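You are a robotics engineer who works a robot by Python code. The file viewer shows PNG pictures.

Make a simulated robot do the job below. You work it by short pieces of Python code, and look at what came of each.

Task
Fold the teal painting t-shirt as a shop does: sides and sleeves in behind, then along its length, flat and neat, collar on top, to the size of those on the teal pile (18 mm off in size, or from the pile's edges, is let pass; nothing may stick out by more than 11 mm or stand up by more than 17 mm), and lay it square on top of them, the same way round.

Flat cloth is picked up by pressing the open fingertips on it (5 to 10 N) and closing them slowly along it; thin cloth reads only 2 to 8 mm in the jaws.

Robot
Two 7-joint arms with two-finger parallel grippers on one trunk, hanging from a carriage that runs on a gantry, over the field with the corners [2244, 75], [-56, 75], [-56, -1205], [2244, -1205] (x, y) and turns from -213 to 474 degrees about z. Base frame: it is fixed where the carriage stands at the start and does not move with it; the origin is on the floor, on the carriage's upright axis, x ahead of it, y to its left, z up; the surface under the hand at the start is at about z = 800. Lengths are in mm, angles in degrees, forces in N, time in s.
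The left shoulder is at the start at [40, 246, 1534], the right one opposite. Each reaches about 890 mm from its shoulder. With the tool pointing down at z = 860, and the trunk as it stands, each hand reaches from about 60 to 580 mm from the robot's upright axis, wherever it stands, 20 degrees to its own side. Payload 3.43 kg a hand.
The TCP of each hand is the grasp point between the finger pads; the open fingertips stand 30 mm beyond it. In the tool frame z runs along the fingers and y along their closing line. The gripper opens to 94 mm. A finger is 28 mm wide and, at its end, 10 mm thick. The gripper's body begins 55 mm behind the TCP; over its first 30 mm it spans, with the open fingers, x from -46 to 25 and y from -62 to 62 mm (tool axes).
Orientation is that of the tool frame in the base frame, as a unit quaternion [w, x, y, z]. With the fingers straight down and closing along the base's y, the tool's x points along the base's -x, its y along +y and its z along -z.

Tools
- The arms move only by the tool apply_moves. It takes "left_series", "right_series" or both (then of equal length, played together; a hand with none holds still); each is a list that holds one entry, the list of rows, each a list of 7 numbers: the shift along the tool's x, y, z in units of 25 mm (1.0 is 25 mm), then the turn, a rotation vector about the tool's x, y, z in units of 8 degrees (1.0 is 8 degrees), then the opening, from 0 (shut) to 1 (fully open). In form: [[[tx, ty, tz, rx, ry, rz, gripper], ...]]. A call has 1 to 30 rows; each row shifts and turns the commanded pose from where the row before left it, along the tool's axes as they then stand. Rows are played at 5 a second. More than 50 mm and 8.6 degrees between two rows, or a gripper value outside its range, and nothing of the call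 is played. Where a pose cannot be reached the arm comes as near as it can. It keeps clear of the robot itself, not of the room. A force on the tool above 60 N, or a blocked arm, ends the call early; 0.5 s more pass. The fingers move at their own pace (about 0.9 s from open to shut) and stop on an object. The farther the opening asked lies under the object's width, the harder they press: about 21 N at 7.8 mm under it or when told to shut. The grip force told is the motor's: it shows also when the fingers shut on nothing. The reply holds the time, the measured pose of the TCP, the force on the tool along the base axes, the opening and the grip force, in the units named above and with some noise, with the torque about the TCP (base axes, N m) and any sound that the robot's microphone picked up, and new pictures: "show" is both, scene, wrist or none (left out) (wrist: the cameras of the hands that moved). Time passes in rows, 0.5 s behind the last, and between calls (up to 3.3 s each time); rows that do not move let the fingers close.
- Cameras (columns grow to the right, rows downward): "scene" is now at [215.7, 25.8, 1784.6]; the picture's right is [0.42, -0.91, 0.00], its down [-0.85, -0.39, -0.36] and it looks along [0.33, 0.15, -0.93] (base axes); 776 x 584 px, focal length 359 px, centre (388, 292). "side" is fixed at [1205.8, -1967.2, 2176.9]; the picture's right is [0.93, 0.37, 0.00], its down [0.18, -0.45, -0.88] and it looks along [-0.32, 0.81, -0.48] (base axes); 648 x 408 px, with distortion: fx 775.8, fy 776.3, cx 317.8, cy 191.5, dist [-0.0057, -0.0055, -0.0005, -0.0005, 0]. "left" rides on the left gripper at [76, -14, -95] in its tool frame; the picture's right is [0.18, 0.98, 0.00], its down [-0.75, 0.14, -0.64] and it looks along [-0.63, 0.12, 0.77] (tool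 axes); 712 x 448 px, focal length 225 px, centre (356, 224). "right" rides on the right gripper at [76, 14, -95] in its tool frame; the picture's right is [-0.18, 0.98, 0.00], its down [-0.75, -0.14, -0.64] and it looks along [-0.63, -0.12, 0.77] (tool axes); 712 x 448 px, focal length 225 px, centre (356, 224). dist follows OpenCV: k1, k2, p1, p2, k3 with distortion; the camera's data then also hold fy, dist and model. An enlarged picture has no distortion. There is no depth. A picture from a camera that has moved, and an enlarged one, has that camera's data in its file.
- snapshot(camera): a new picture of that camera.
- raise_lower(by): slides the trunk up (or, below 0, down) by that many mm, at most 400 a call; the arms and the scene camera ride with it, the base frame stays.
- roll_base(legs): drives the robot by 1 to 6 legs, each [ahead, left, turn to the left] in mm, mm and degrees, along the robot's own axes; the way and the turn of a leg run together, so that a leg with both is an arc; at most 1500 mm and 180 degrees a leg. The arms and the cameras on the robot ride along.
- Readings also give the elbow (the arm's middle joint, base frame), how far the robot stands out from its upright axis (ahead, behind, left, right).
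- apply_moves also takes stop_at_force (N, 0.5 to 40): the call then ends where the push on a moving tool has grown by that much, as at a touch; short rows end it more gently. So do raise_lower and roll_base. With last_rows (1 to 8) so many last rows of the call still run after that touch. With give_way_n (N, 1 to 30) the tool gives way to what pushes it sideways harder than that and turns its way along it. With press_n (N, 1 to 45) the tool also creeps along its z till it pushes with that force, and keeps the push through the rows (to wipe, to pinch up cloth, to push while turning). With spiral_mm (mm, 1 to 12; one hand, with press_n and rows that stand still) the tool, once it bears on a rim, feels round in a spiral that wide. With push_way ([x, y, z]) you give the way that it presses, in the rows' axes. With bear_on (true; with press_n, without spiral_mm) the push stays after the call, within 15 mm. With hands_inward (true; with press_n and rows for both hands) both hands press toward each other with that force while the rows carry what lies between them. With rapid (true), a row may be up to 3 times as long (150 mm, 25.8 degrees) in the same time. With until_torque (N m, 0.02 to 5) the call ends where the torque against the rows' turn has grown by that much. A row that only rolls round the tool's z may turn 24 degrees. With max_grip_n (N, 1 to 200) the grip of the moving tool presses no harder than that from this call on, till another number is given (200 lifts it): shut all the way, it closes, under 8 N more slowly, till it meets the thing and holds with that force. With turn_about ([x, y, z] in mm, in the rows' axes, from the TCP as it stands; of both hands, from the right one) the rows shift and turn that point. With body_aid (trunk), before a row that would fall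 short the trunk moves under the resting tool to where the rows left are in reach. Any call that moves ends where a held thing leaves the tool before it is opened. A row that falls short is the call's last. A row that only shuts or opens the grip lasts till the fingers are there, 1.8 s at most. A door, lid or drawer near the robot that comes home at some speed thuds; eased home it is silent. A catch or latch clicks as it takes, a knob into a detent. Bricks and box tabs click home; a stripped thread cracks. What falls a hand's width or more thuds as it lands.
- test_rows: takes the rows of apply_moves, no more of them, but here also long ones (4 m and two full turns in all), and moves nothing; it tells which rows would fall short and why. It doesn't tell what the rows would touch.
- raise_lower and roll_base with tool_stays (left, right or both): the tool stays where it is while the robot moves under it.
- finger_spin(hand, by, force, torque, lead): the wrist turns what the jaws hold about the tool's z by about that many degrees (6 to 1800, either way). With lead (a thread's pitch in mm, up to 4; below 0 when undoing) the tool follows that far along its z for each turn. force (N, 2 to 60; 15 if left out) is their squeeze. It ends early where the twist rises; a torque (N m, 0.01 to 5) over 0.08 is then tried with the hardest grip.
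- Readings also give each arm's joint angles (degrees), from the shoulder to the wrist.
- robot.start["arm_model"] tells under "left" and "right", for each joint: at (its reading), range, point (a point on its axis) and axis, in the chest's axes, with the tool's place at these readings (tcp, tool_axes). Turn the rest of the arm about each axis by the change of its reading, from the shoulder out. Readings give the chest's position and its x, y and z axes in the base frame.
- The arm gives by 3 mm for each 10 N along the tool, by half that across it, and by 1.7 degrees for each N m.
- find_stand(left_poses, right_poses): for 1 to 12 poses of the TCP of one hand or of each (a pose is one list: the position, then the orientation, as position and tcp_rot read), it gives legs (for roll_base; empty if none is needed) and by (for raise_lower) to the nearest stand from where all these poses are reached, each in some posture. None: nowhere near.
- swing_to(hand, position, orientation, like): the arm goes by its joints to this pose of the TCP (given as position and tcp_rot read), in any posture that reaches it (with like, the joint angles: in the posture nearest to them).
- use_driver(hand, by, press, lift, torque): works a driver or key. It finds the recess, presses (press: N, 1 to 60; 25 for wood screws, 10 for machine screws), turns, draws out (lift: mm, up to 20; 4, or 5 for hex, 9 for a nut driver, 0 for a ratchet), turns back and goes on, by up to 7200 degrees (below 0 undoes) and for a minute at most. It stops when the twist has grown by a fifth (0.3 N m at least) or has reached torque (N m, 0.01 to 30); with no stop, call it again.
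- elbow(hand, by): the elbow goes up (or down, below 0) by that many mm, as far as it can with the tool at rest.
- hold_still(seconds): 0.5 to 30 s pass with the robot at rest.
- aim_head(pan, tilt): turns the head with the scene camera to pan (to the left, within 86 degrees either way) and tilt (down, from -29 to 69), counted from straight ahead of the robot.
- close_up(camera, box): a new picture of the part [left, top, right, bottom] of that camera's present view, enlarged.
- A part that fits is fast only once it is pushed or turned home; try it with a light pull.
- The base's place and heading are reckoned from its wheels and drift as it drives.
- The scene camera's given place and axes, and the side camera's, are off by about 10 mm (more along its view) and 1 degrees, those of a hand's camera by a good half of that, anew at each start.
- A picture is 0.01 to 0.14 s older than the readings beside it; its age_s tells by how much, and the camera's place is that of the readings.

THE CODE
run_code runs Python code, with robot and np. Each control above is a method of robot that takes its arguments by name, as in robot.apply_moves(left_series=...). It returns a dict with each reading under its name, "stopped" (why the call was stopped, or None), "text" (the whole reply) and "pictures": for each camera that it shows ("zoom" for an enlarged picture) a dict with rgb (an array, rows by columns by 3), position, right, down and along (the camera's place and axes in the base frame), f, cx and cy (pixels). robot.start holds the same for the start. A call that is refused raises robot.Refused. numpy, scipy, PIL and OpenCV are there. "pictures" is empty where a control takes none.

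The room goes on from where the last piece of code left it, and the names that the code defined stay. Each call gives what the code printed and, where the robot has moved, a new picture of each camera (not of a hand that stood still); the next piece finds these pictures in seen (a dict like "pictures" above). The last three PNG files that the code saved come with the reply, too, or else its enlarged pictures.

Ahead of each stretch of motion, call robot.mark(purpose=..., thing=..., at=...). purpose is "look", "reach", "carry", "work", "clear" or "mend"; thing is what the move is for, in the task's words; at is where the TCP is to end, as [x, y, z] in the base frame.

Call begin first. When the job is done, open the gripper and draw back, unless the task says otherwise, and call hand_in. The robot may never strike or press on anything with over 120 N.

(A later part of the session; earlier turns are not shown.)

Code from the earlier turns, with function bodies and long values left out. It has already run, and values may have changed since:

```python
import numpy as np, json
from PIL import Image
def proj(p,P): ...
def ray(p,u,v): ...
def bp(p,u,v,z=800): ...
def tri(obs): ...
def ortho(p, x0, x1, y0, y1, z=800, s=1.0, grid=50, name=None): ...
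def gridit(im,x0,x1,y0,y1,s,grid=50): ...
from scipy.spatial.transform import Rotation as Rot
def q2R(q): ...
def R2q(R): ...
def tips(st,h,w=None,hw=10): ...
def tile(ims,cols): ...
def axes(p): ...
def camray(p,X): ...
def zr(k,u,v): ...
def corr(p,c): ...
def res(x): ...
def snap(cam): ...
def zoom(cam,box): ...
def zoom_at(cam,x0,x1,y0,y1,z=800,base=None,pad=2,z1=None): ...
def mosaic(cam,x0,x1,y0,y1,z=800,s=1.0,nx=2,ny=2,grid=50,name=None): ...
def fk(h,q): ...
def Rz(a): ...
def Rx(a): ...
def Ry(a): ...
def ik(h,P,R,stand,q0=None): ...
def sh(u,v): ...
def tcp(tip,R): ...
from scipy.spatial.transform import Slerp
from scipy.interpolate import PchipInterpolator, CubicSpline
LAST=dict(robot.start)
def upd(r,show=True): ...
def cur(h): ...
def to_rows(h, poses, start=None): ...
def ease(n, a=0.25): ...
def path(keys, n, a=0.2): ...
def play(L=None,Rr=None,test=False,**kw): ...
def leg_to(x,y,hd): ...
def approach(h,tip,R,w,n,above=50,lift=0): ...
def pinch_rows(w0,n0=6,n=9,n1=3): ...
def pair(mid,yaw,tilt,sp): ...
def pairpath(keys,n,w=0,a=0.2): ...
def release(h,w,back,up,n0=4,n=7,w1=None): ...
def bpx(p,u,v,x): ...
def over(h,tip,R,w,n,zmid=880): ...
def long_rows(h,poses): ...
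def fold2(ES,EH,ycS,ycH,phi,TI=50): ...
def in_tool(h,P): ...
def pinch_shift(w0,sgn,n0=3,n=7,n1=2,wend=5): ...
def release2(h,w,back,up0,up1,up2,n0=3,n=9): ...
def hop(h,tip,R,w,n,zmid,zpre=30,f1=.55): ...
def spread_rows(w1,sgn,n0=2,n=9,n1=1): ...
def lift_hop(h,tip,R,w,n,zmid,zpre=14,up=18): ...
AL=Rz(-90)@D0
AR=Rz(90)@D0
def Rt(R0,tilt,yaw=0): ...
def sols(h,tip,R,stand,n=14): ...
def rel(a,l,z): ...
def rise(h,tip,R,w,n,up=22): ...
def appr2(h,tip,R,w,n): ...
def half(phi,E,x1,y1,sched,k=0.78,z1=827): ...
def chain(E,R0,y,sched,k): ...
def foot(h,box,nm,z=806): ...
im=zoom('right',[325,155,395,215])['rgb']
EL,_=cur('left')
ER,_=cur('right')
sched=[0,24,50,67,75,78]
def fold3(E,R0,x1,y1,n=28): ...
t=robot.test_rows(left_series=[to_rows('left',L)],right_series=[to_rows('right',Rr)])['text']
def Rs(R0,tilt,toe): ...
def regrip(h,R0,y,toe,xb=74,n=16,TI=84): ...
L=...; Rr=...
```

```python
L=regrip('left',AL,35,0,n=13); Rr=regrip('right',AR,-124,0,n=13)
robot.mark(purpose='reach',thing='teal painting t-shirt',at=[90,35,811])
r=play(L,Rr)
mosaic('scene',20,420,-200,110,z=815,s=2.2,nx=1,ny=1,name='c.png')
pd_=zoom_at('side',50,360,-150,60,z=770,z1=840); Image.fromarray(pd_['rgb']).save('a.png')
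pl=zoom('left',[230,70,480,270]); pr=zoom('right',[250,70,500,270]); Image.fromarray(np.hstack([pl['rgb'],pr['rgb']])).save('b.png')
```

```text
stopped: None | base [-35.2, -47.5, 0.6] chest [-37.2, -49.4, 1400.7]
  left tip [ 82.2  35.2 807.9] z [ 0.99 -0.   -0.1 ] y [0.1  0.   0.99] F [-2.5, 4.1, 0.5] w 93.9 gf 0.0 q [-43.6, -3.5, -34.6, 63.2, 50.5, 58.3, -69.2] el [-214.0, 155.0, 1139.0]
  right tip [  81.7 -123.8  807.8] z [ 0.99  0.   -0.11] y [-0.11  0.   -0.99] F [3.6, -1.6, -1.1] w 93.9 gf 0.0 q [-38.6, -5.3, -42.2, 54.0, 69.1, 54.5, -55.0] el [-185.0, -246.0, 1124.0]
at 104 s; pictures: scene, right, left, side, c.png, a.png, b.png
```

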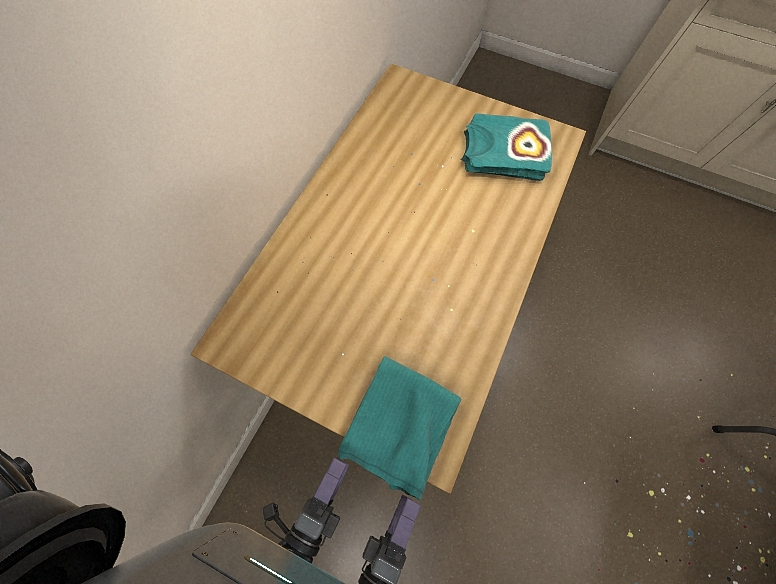

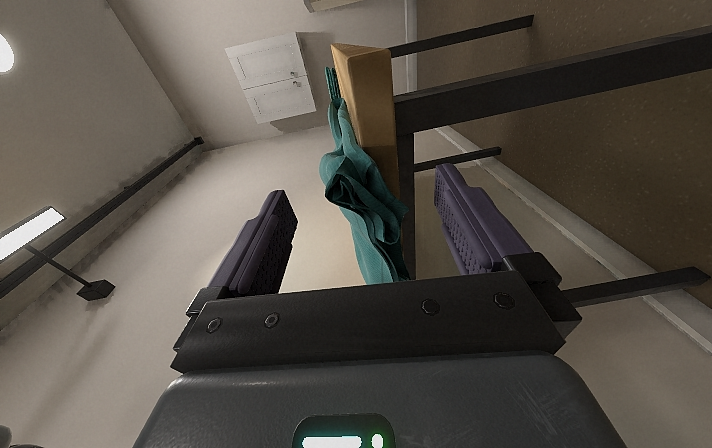

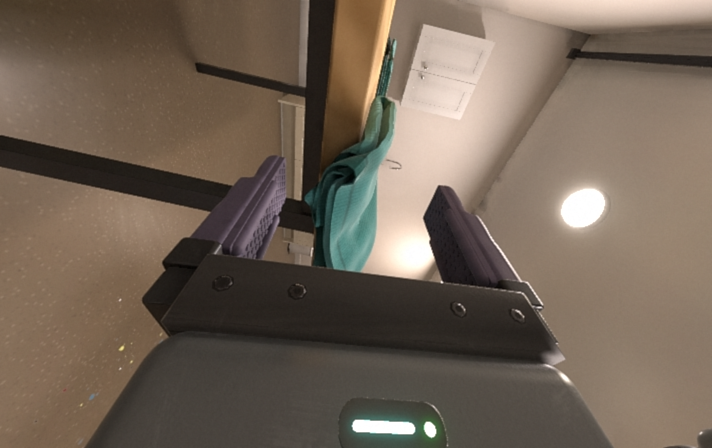

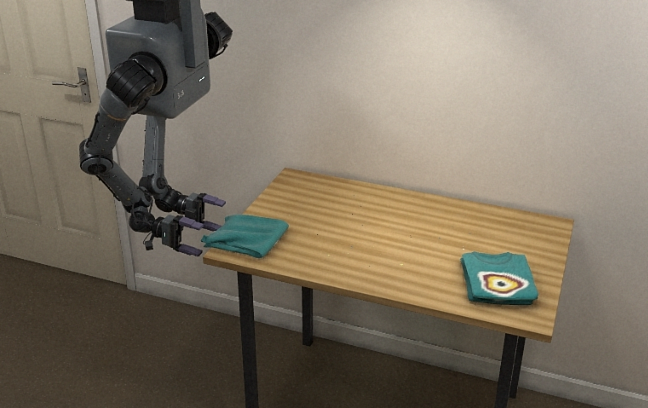

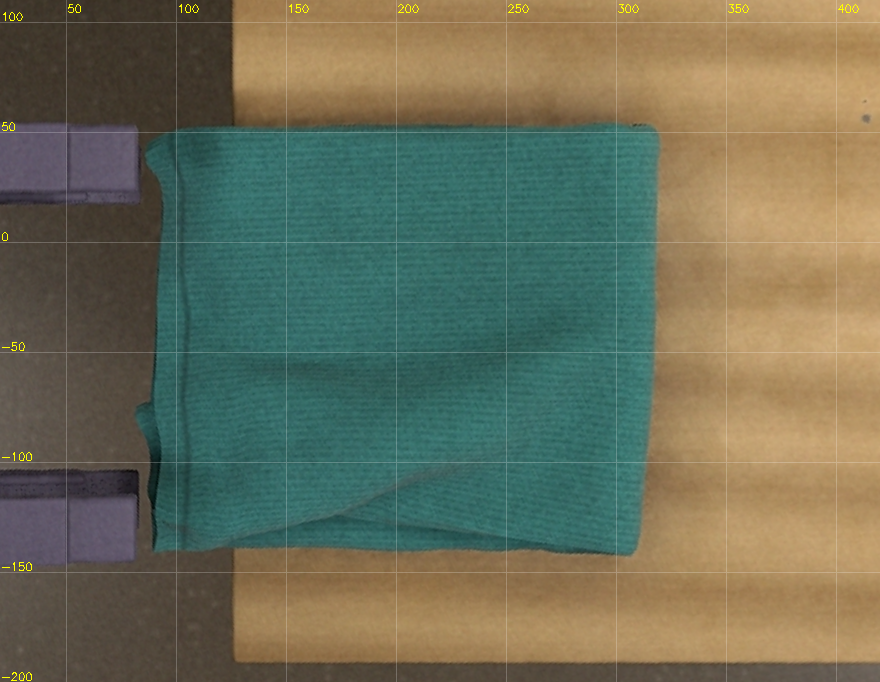

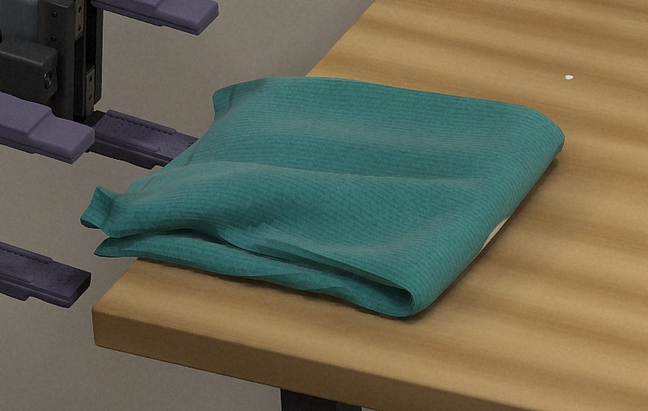

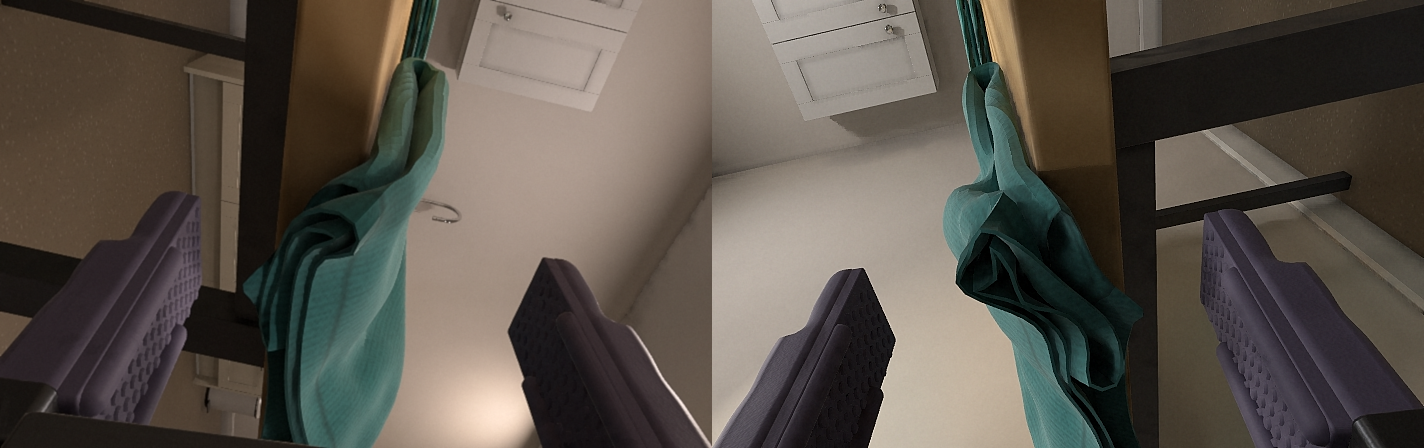

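```python
def gam(im,g=.6): return np.clip(255*(im/255.)**g,0,255).astype(np.uint8)
pl=zoom('left',[290,130,410,230]); pr=zoom('right',[310,135,430,235])
ps=zoom_at('scene',60,150,-160,70,z=780,z1=830); pd_=zoom_at('side',60,160,-150,60,z=780,z1=830)
Image.fromarray(np.hstack([gam(pl['rgb']),gam(pr['rgb'])])).save('a.png'); Image.fromarray(gam(ps['rgb'],.8)).save('b.png'); Image.fromarray(gam(pd_['rgb'],.8)).save('c.png')
print(pl['position'],pr['position'])
```

```text
[-44.01966357 109.02507898 804.87809099] [ -43.60038755 -202.51775692  807.82192506]
at 104 s; pictures: a.png, b.png, c.png
```

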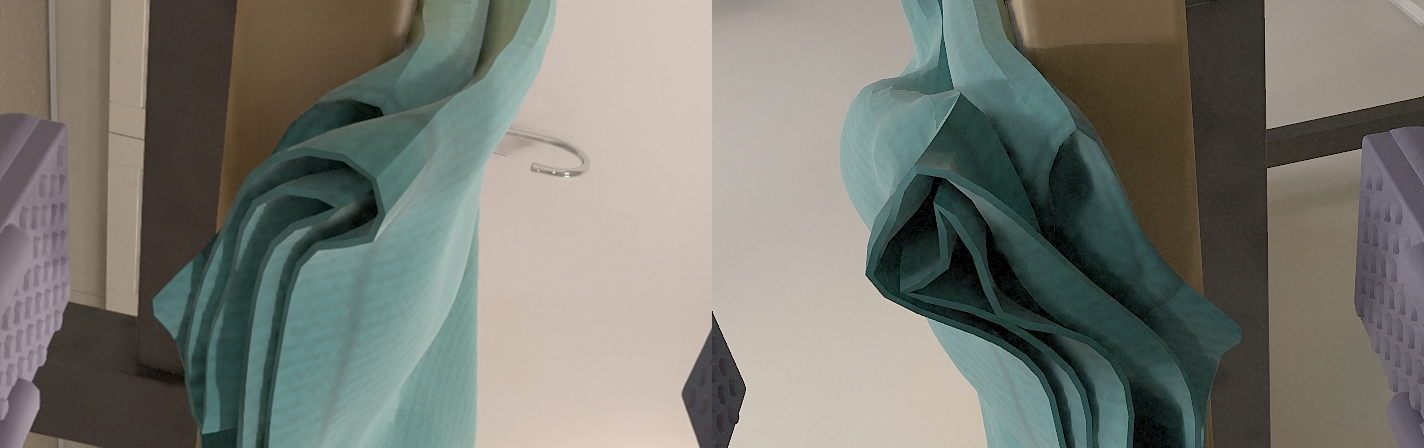

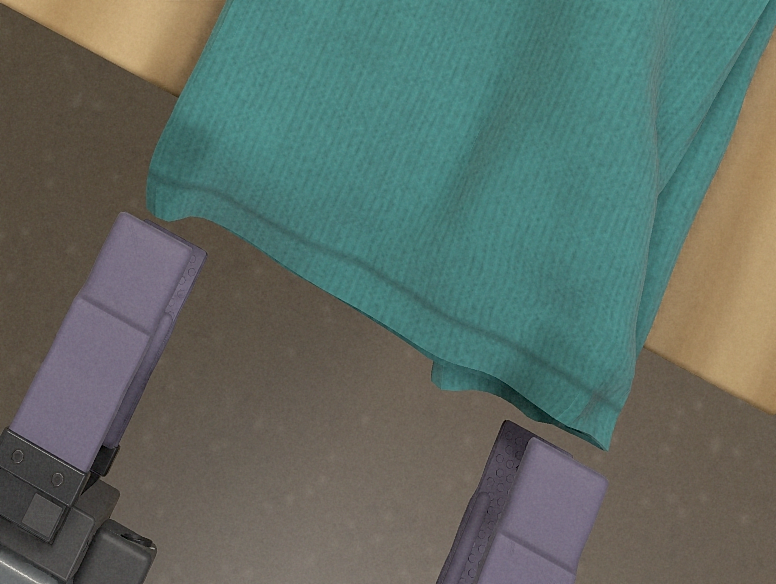

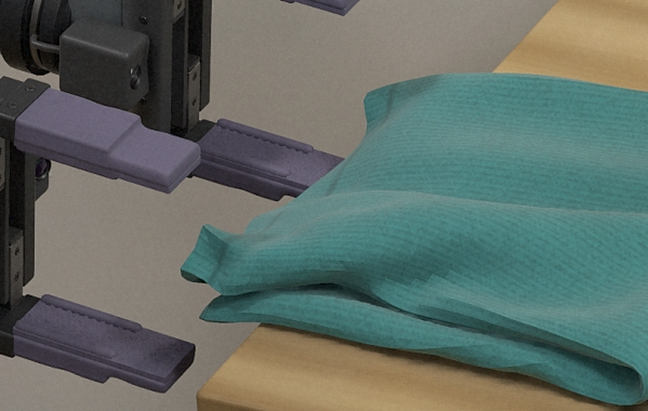

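```python
def bpy(p,u,v,y):
    d=ray(p,u,v); t=(y-p['position'][1])/d[1]; return p['position']+t*d
print('N hem',tri([(pl,378,240),(ps,165,221)]),tri([(pl,345,160),(ps,148,207)]))
print('N shoulder',bpy(pl,381,110,48),'N collar tip',bpy(pl,153,300,9),'table edge',bpy(pl,400,50,60))
print('F hem',tri([(pr,156,272),(pd_,204,225)]),tri([(pr,218,170),(ps,606,450)]))
print('F shoulder',tri([(pr,364,130),(pd_,200,317)]),bpy(pr,364,130,-137),'F collar tip',bpy(pr,530,335,-102))
print('F flap corner',bp(ps,440,390,785))
```

```text
N hem (array([ 84.49232616,  37.5510242 , 803.20456403]), [np.float64(0.33944207952300387), np.float64(0.3394420795230339)]) (array([ 85.57803332,  46.95216483, 796.44809485]), [np.float64(0.5874016208667822), np.float64(0.587401620866836)])
N shoulder [104.31933729  48.         799.35047775] N collar tip [ 97.80987687   9.         767.54022413] table edge [ 97.13971356  60.         800.63523665]
F hem (array([  92.93146737, -121.91553924,  831.14840463]), [np.float64(0.22823995403176164), np.float64(0.2282399540317134)]) (array([  89.45328754, -139.17210088,  817.41372062]), [np.float64(0.6922501376774471), np.float64(0.6922501376775123)])
F shoulder (array([  96.08258799, -136.84701844,  795.03154845]), [np.float64(0.3793644884695019), np.float64(0.3793644884696822)]) [  95.27078888 -137.          795.41442462] F collar tip [  83.91671592 -102.          774.89605139]
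F flap corner [ 77.1035968  -80.71452691 785.        ]
at 104 s; pictures: none, as the robot has not moved
```

```python
print('table corner',bpy(pr,310,48,-194),bpy(pr,474,45,-194))
R84L=Rs(AL,84,0); R84R=Rs(AR,84,0)
tl,_=cur('left'); tr,_=cur('right')
n=16
def seq(keys,n):
    ss=[k[0] for k in keys]; P=PchipInterpolator(ss,np.array([list(k[1])+[k[2]] for k in keys],float))
    return [P(s) for s in np.linspace(ss[0],ss[-1],n+1)[1:]]
Rr=[(v[:3],R84R,v[3]) for v in seq([(0,tr,94),(5,[120,-124,808],92),(7,[122,-124,808],70),(13,[122,-124,806],0),(16,[122,-124,806],0)],n)]
L=[(v[:3],R84L,v[3]) for v in seq([(0,tl,94),(5,[96,37,809],80),(7,[96.5,37,810],60),(13,[96.5,37,813],0),(16,[96.5,37,813],0)],n)]
play(L,Rr,test=True)
robot.mark(purpose='mend',thing='teal painting t-shirt',at=[66,37,816])
r=play(L,Rr,max_grip_n=20)
mosaic('scene',20,420,-200,110,z=815,s=2.2,nx=1,ny=1,name='c.png')
pd_=zoom_at('side',50,360,-150,60,z=770,z1=840); Image.fromarray(pd_['rgb']).save('a.png')
pl=zoom('left',[280,100,450,240]); pr=zoom('right',[280,110,450,250]); Image.fromarray(np.hstack([gam(pl['rgb']),gam(pr['rgb'])])).save('b.png')
```

```text
table corner [ -20.78850348 -194.          806.73519585] [ -22.62408966 -194.          803.37169357]
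every row is in reach
stopped: None | base [-35.2, -47.5, 0.6] chest [-37.2, -49.4, 1400.7]
  left tip [ 96.1  36.5 812.9] z [ 0.99  0.   -0.11] y [ 0.11 -0.    0.99] F [0.0, 3.4, -0.7] w 4.3 gf 7.0 q [-43.3, -1.9, -36.3, 66.4, 50.5, 55.0, -70.5] el [-214.0, 164.0, 1137.0]
  right tip [ 121.8 -124.2  806.6] z [ 1.  -0.  -0.1] y [-0.1  0.  -1. ] F [3.5, -2.5, -2.2] w 9.3 gf 20.6 q [-35.3, -2.9, -44.9, 57.4, 67.1, 48.7, -57.7] el [-170.0, -259.0, 1113.0]
at 119 s; pictures: scene, right, left, side, c.png, a.png, b.png
```

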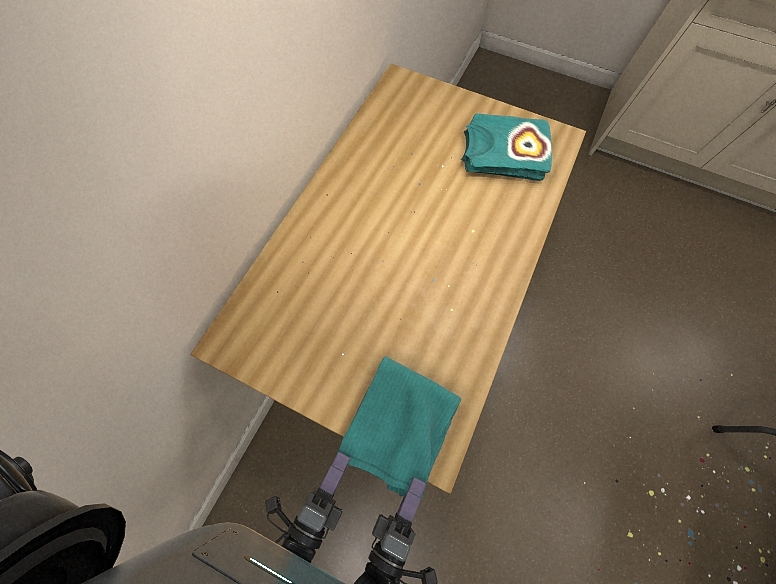

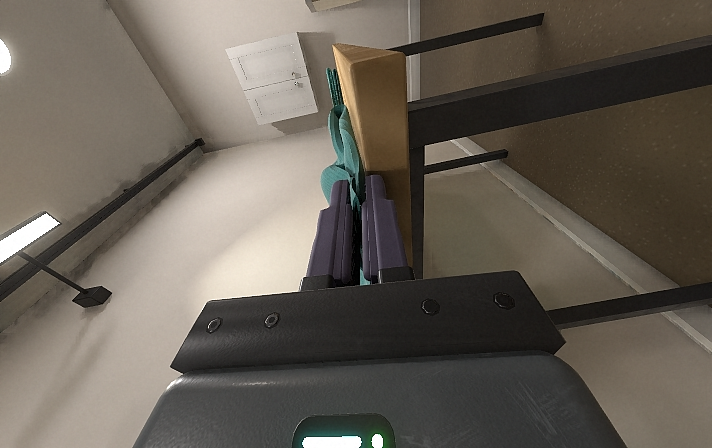

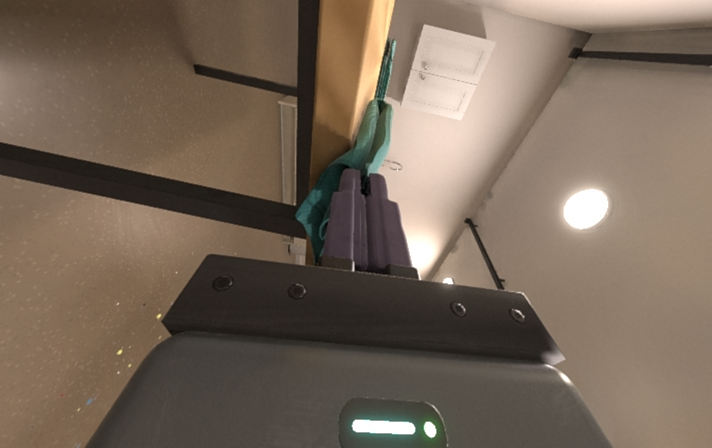

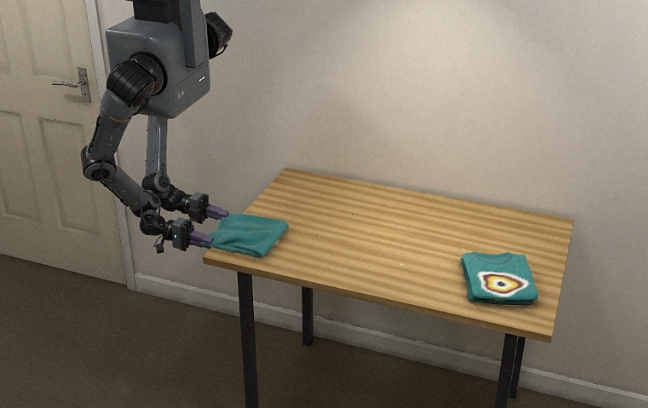

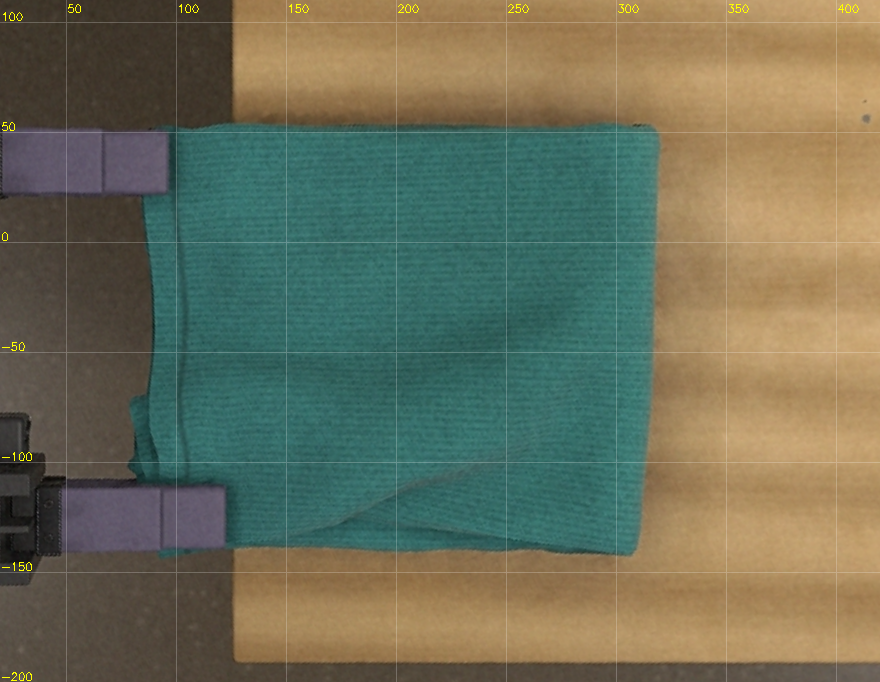

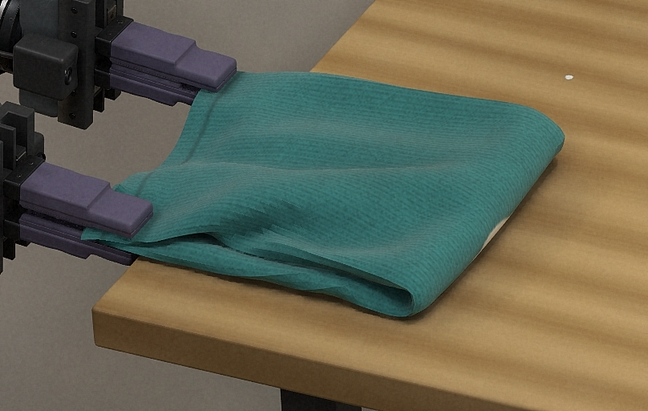

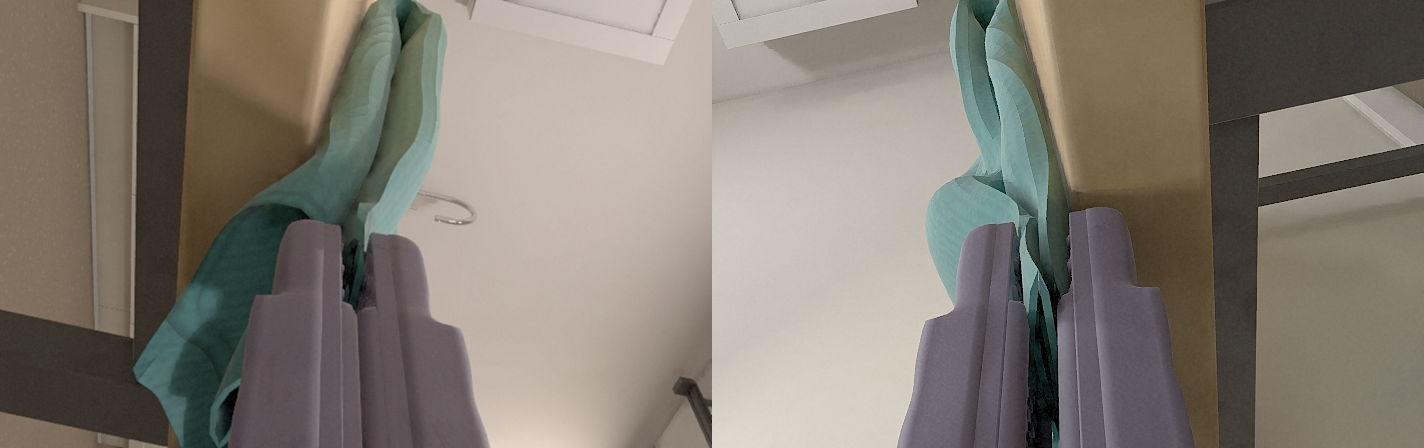

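```python
tl,Rc=cur('left'); print(tl)
L=[(v[:3],R84L,0) for v in seq([(0,tl,0),(3,tl+[1,0,20],0),(6,tl+[11,0,26],0),(9,tl+[13,0,11],0)],9)]
play(L,None,test=True)
robot.mark(purpose='mend',thing='teal painting t-shirt',at=[79,37,827])
r=play(L,None)
mosaic('scene',20,420,-200,110,z=815,s=2.2,nx=1,ny=1,name='c.png')
pd_=zoom_at('side',50,360,-150,60,z=770,z1=840); Image.fromarray(pd_['rgb']).save('a.png')
pl=zoom('left',[280,85,450,240]); Image.fromarray(gam(pl['rgb'])).save('b.png')
```

```text
[ 96.12810748  36.4946924  812.89453008]
every row is in reach
stopped: None | base [-35.2, -47.5, 0.6] chest [-37.2, -49.3, 1400.7]
  left tip [108.7  37.1 824. ] z [ 0.99  0.   -0.1 ] y [ 0.1  -0.    0.99] F [-1.2, 6.0, 2.9] w 4.3 gf 6.7 q [-43.5, 0.2, -38.4, 70.9, 50.6, 51.4, -72.1] el [-217.0, 176.0, 1138.0]
  right tip [ 121.8 -124.   806.6] z [ 1.  -0.  -0.1] y [-0.1  0.  -1. ] F [3.4, -2.5, -1.8] w 9.3 gf 21.2 q [-35.3, -2.9, -44.9, 57.4, 67.1, 48.7, -57.7] el [-170.0, -258.0, 1113.0]
at 122 s; pictures: scene, left, side, c.png, a.png, b.png
```

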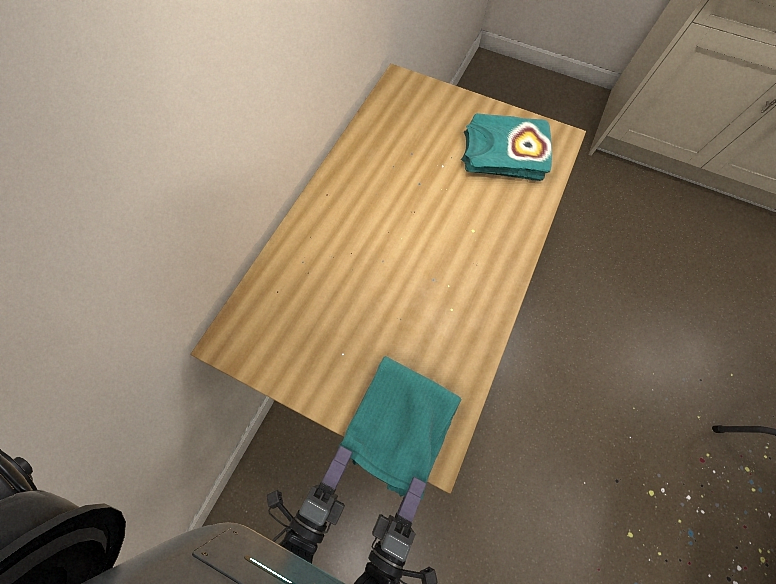

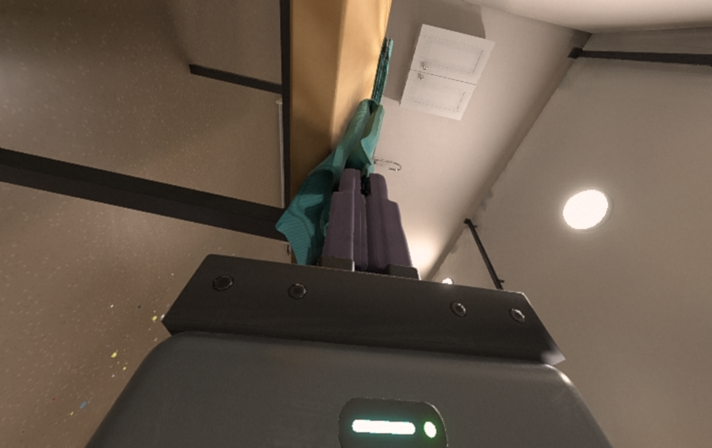

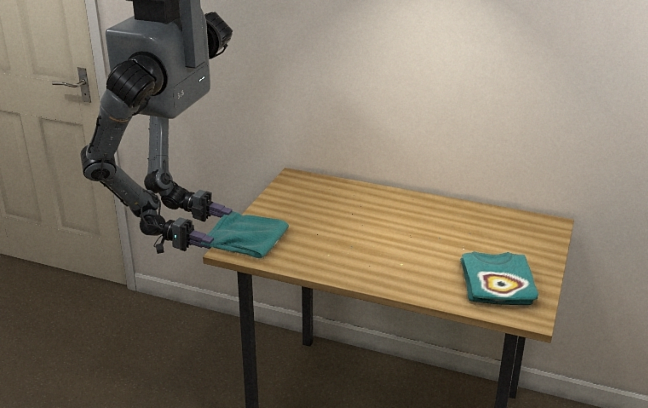

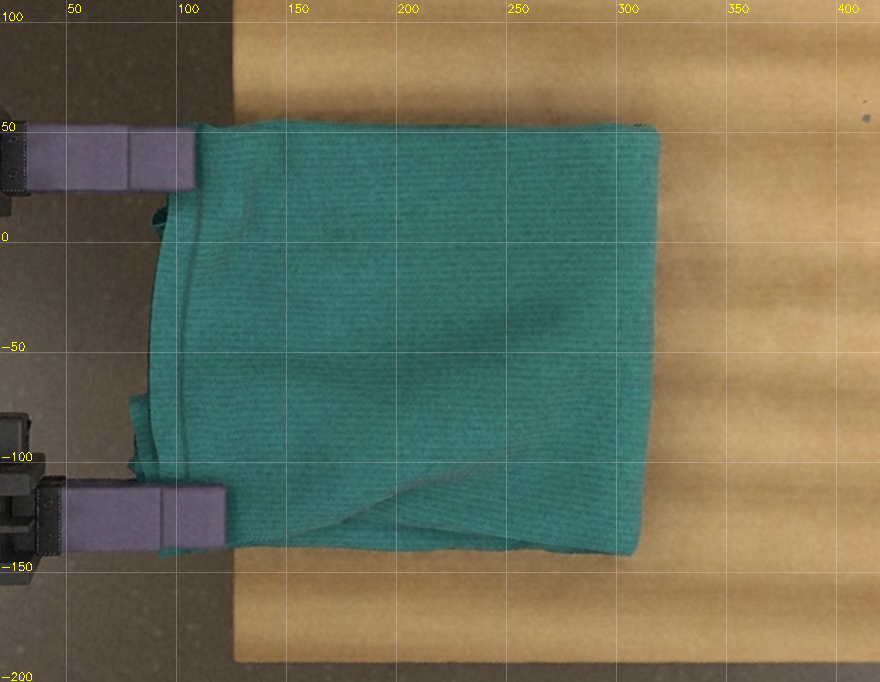

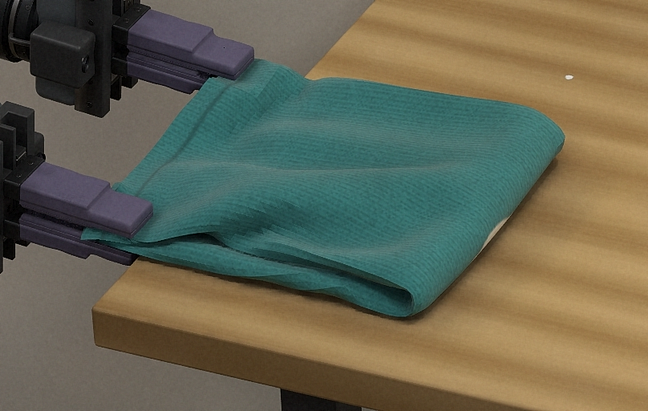

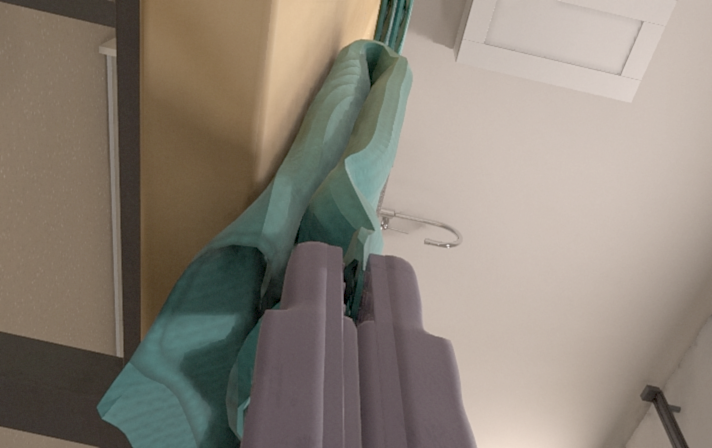

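```python
tl,Rc=cur('left')
K=[(0,tl,4),(2,tl+[4,0,0],18),(3,tl+[3,0,0],30),(6,[91,37,823],34),(9,[87,36,812],80),(10,[88,35,808],94),(14,[120,35,808],92),(16,[122,35,808],70),(22,[122,35,806],0),(24,[122,35,806],0)]
P=seq(K,24); L=[(v[:3],R84L,v[3]) for v in P]
play(L,None,test=True)
robot.mark(purpose='reach',thing='teal painting t-shirt',at=[92,35,809])
r=play(L[:14],None)
mosaic('scene',20,420,-200,110,z=815,s=2.2,nx=1,ny=1,name='c.png')
pd_=zoom_at('side',50,360,-150,60,z=770,z1=840); Image.fromarray(pd_['rgb']).save('a.png')
pl=zoom('left',[270,110,450,280]); Image.fromarray(gam(pl['rgb'])).save('b.png')
```

```text
every row is in reach
stopped: None | base [-35.2, -47.5, 0.6] chest [-37.2, -49.4, 1400.7]
  left tip [120.9  34.7 807.8] z [ 1.   0.  -0.1] y [0.1  0.   0.99] F [-2.3, 4.2, 1.0] w 93.9 gf 0.1 q [-40.5, -2.0, -36.5, 65.9, 49.6, 52.9, -70.7] el [-201.0, 164.0, 1127.0]
  right tip [ 121.8 -124.3  806.6] z [ 1.  -0.  -0.1] y [-0.1  0.  -1. ] F [3.3, -1.7, -0.8] w 9.3 gf 20.9 q [-35.3, -2.9, -44.9, 57.4, 67.1, 48.7, -57.7] el [-170.0, -259.0, 1113.0]
at 125 s; pictures: scene, left, side, c.png, a.png, b.png
```

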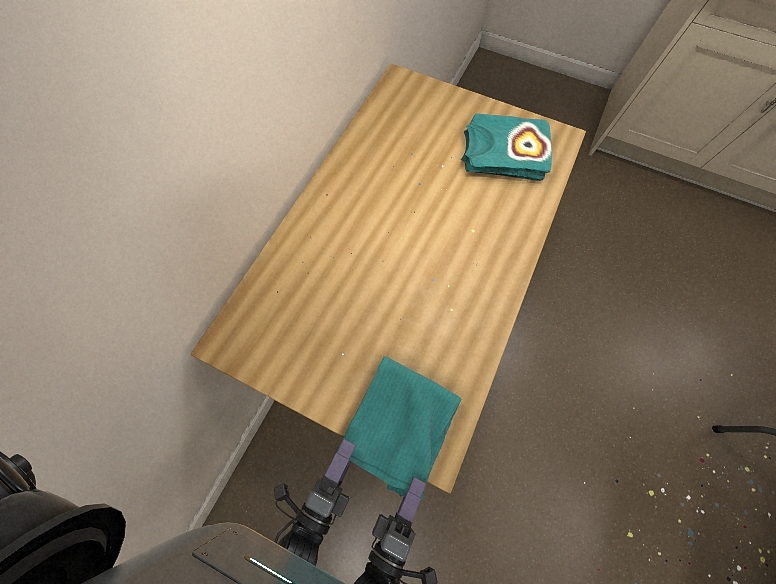

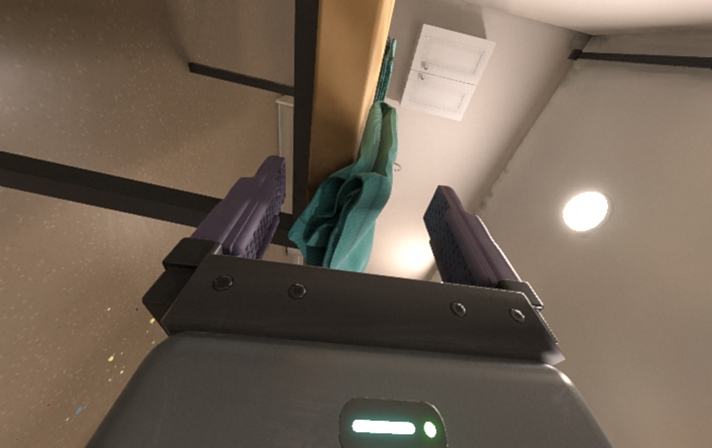

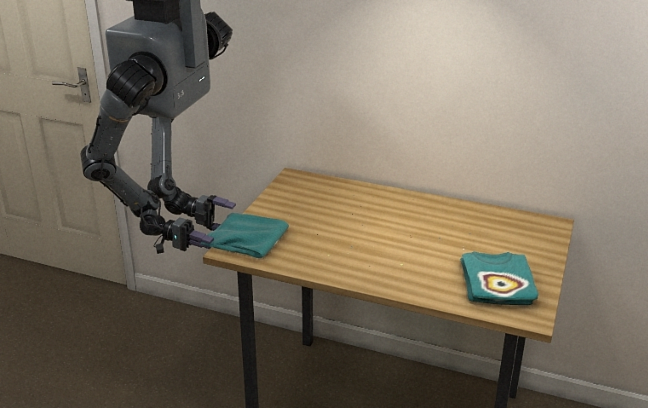

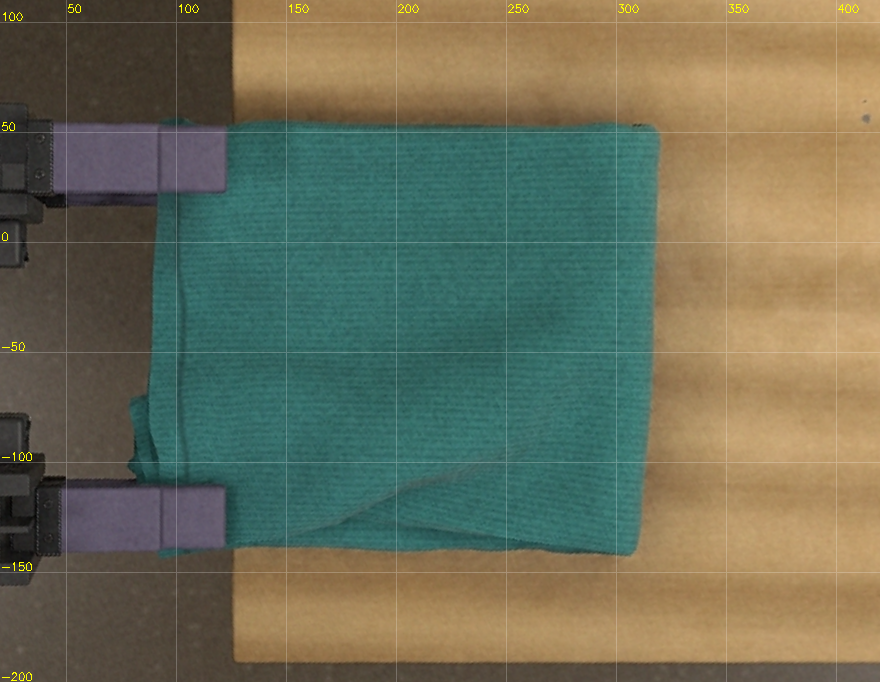

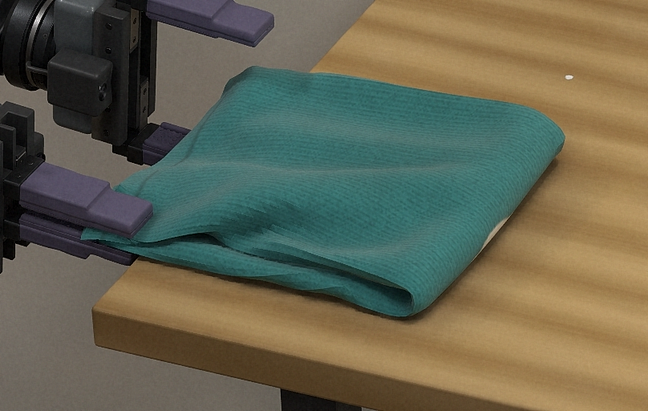

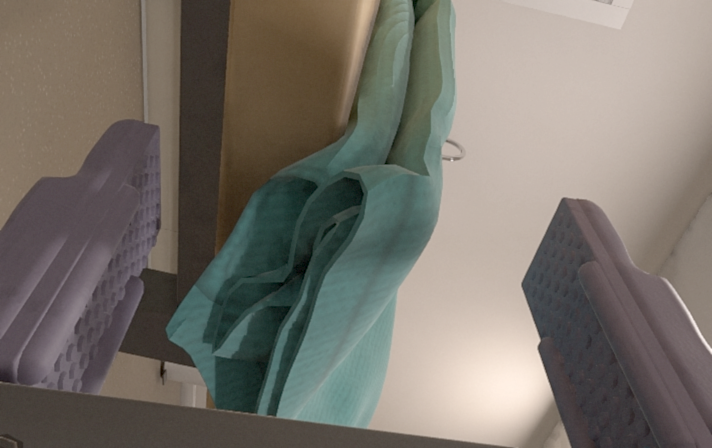

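```python
tl,Rc=cur('left')
L=[(v[:3],R84L,v[3]) for v in seq([(0,tl,94),(2,[122,35.5,808],68),(7,[122,35.5,806.5],0),(9,[122,35.5,806.5],0)],9)]
r=play(L,None,max_grip_n=200)
mosaic('scene',20,420,-200,110,z=812,s=2.2,nx=1,ny=1,name='c.png')
pl=zoom('left',[280,100,450,240]); Image.fromarray(gam(pl['rgb'])).save('b.png')
tl,_=cur('left'); tr,_=cur('right')
def liftpose(t0,R0,phi,sch,r_=186,extra=0):
    tl_=float(PchipInterpolator([0,30,60,90],sch)(phi))
    return t0+[r_*(1-np.cos(np.radians(phi))),0,r_*np.sin(np.radians(phi))+extra],Rt(R0,tl_),0
for sch in ([84,62,38,12],[84,68,50,30],[84,74,60,45]):
    L=[liftpose(tl,AL,p,sch) for p in range(6,91,6)]+[liftpose(tl,AL,90,sch,extra=30)]; Rr=[liftpose(tr,AR,p,sch) for p in range(6,91,6)]+[liftpose(tr,AR,90,sch,extra=30)]
    print(sch,robot.test_rows(left_series=[long_rows('left',L)],right_series=[long_rows('right',Rr)])['text'][:500])
```

```text
stopped: None | base [-35.2, -47.5, 0.6] chest [-37.2, -49.4, 1400.7]
  left tip [121.4  36.  807.3] z [ 0.99  0.   -0.11] y [ 0.11 -0.    0.99] F [-0.7, 4.9, 0.9] w 8.4 gf 13.1 q [-40.5, -1.6, -36.7, 66.3, 49.7, 52.3, -71.1] el [-202.0, 166.0, 1127.0]
  right tip [ 121.8 -124.2  806.6] z [ 1.  -0.  -0.1] y [-0.1  0.  -1. ] F [3.2, -1.8, -0.8] w 9.3 gf 20.6 q [-35.3, -2.9, -44.9, 57.4, 67.1, 48.7, -57.7] el [-170.0, -259.0, 1113.0]
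[84, 62, 38, 12] left hand would fall short: row 10, 11, 12, 13, 14, 15, 16 (row 10: the arm would meet the other arm; short by 7.0 mm and 2.0 degrees; another posture of the arm reaches the last pose; with body_aid the robot looks for a place from which the rows are in reach)
right hand would fall short: row 11, 12, 14, 15, 16 (row 11: the arm would meet the robot's body; short by 11.0 mm and 3.0 degrees; another posture of the arm reaches the last pose; with body_aid the robot looks for a place from which the 
[84, 68, 50, 30] left hand would fall short: row 12, 13, 14, 15, 16 (row 12: the arm would meet the robot's body; short by 9.0 mm and 2.0 degrees; another posture of the arm reaches the last pose; with body_aid the robot looks for a place from which the rows are in reach)
right hand would fall short: row 13, 14, 16 (row 13: the arm would meet the robot's body; short by 5.0 mm and 1.0 degrees; another posture of the arm reaches the last pose; with body_aid the robot looks for a place from which the rows are in re
[84, 74, 60, 45] left hand would fall short: row 16 (row 16: the arm would meet the robot's body; short by 8.0 mm and 0.0 degrees; another posture of the arm reaches the last pose; with body_aid the robot looks for a place from which the rows are in reach)
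right hand would fall short: row 15, 16 (row 15: the arm would meet the other arm; short by 19.0 mm and 3.0 degrees; another posture of the arm reaches the last pose; with body_aid the robot looks for a place from which the rows are in reach)
at 130 s; pictures: scene, left, side, c.png, b.png
```

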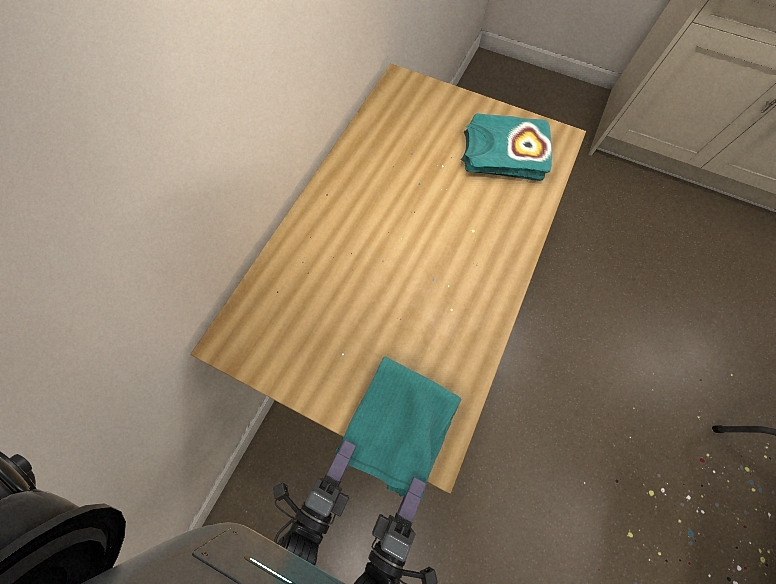

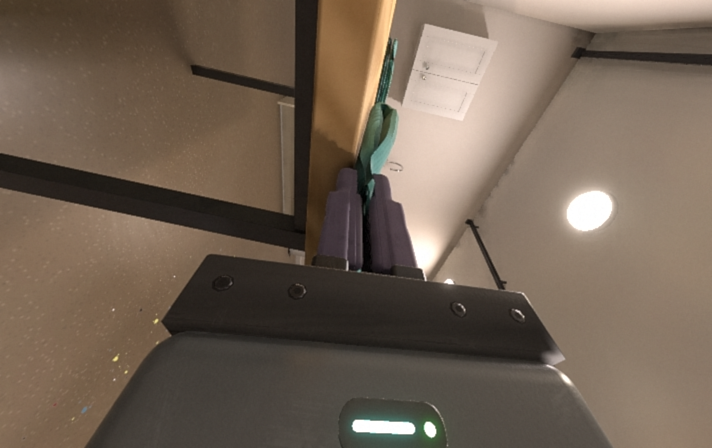

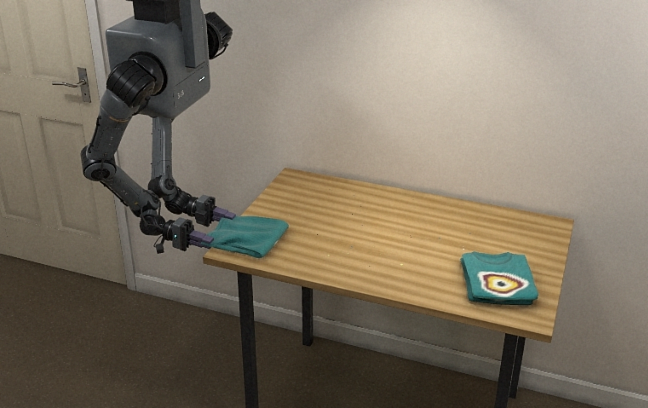

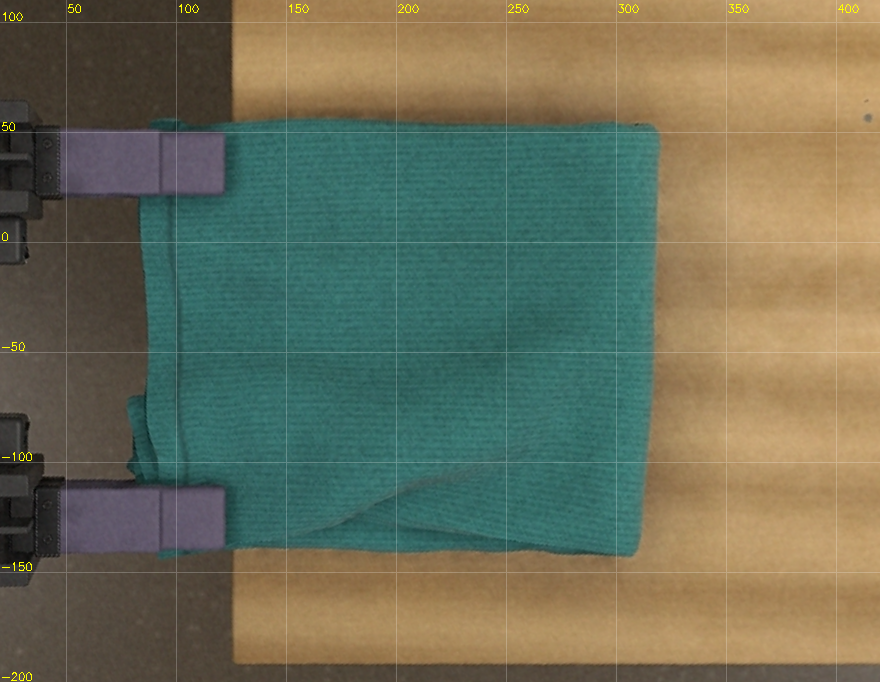

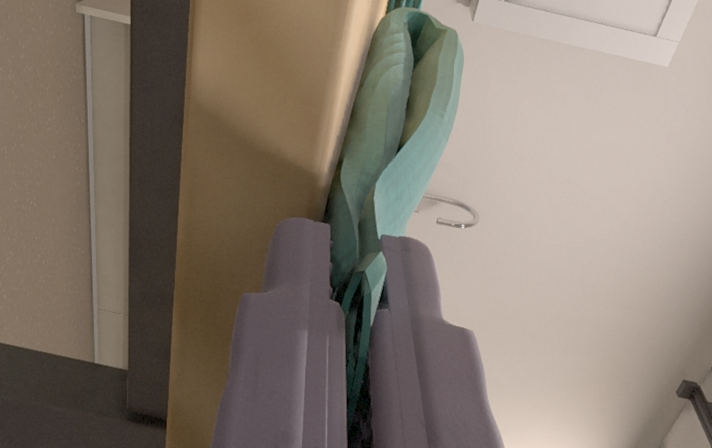

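```python
bx,by_,bh=LAST['robot x, y, heading']; cz=LAST['chest position'][2]
tl,_=cur('left'); tr,_=cur('right'); SP=np.linalg.norm(tl-tr); YM=(tl[1]+tr[1])/2; print(SP,YM)
def tst(keys,steps=3,show=330):
    # keys: (ahead of axis, z under chest, tilt), in the robot's frame
    bx=LAST['robot x, y, heading'][0]; cz=LAST['chest position'][2]
    t0,R0=cur('left'); k0=(t0[0]-bx,t0[2]-cz,np.degrees(np.arctan2(R0[0,2],-R0[2,2])))
    K=np.array([k0]+list(keys),float); P=PchipInterpolator(np.arange(len(K)),K); V=[P(s) for s in np.arange(1,steps*(len(K)-1)+1)/steps]
    L=[(np.array([bx+v[0],YM+SP/2,cz+v[1]]),Rt(AL,v[2]),0) for v in V]; Rr=[(np.array([bx+v[0],YM-SP/2,cz+v[1]]),Rt(AR,v[2]),0) for v in V]
    t=robot.test_rows(left_series=[long_rows('left',L)],right_series=[long_rows('right',Rr)])['text']
    return ' | '.join(l[:show].split('; another')[0].split('; with body')[0] for l in t.split('\n'))
for keys in ([(172,-525,58),(240,-490,30),(290,-470,8)],[(190,-510,62),(290,-480,40),(340,-460,8)],[(172,-540,58),(220,-520,30),(250,-500,5)],[(200,-520,70),(320,-480,50),(380,-450,10)]):
    print(keys,tst(keys))
```

```text
160.19696222324674 -44.05949604062373
[(172, -525, 58), (240, -490, 30), (290, -470, 8)] left hand would fall short: row 7, 8, 9 (row 7: the arm would meet the robot's body; short by 14.0 mm and 4.0 degrees | right hand would fall short: row 6, 7, 8, 9 (row 6: the arm would meet the other arm; short by 6.0 mm and 2.0 degrees
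[(190, -510, 62), (290, -480, 40), (340, -460, 8)] left hand would fall short: row 7, 8, 9 (row 7: the arm would meet the other arm; short by 20.0 mm and 7.0 degrees | right hand would fall short: row 8, 9 (row 8: the arm would meet the robot's body; short by 17.0 mm and 7.0 degrees
[(172, -540, 58), (220, -520, 30), (250, -500, 5)] left hand would fall short: row 7, 9 (row 7: the arm would meet the robot's body; short by 5.0 mm and 3.0 degrees | right hand would fall short: row 7, 9 (row 7: the arm would meet the other arm; short by 6.0 mm and 3.0 degrees
[(200, -520, 70), (320, -480, 50), (380, -450, 10)] left hand would fall short: row 8, 9 (row 8: the arm would meet the robot's body; short by 24.0 mm and 11.0 degrees | right hand would fall short: row 8, 9 (row 8: the arm would meet the other arm; short by 24.0 mm and 11.0 degrees
at 130 s; pictures: scene, side
```

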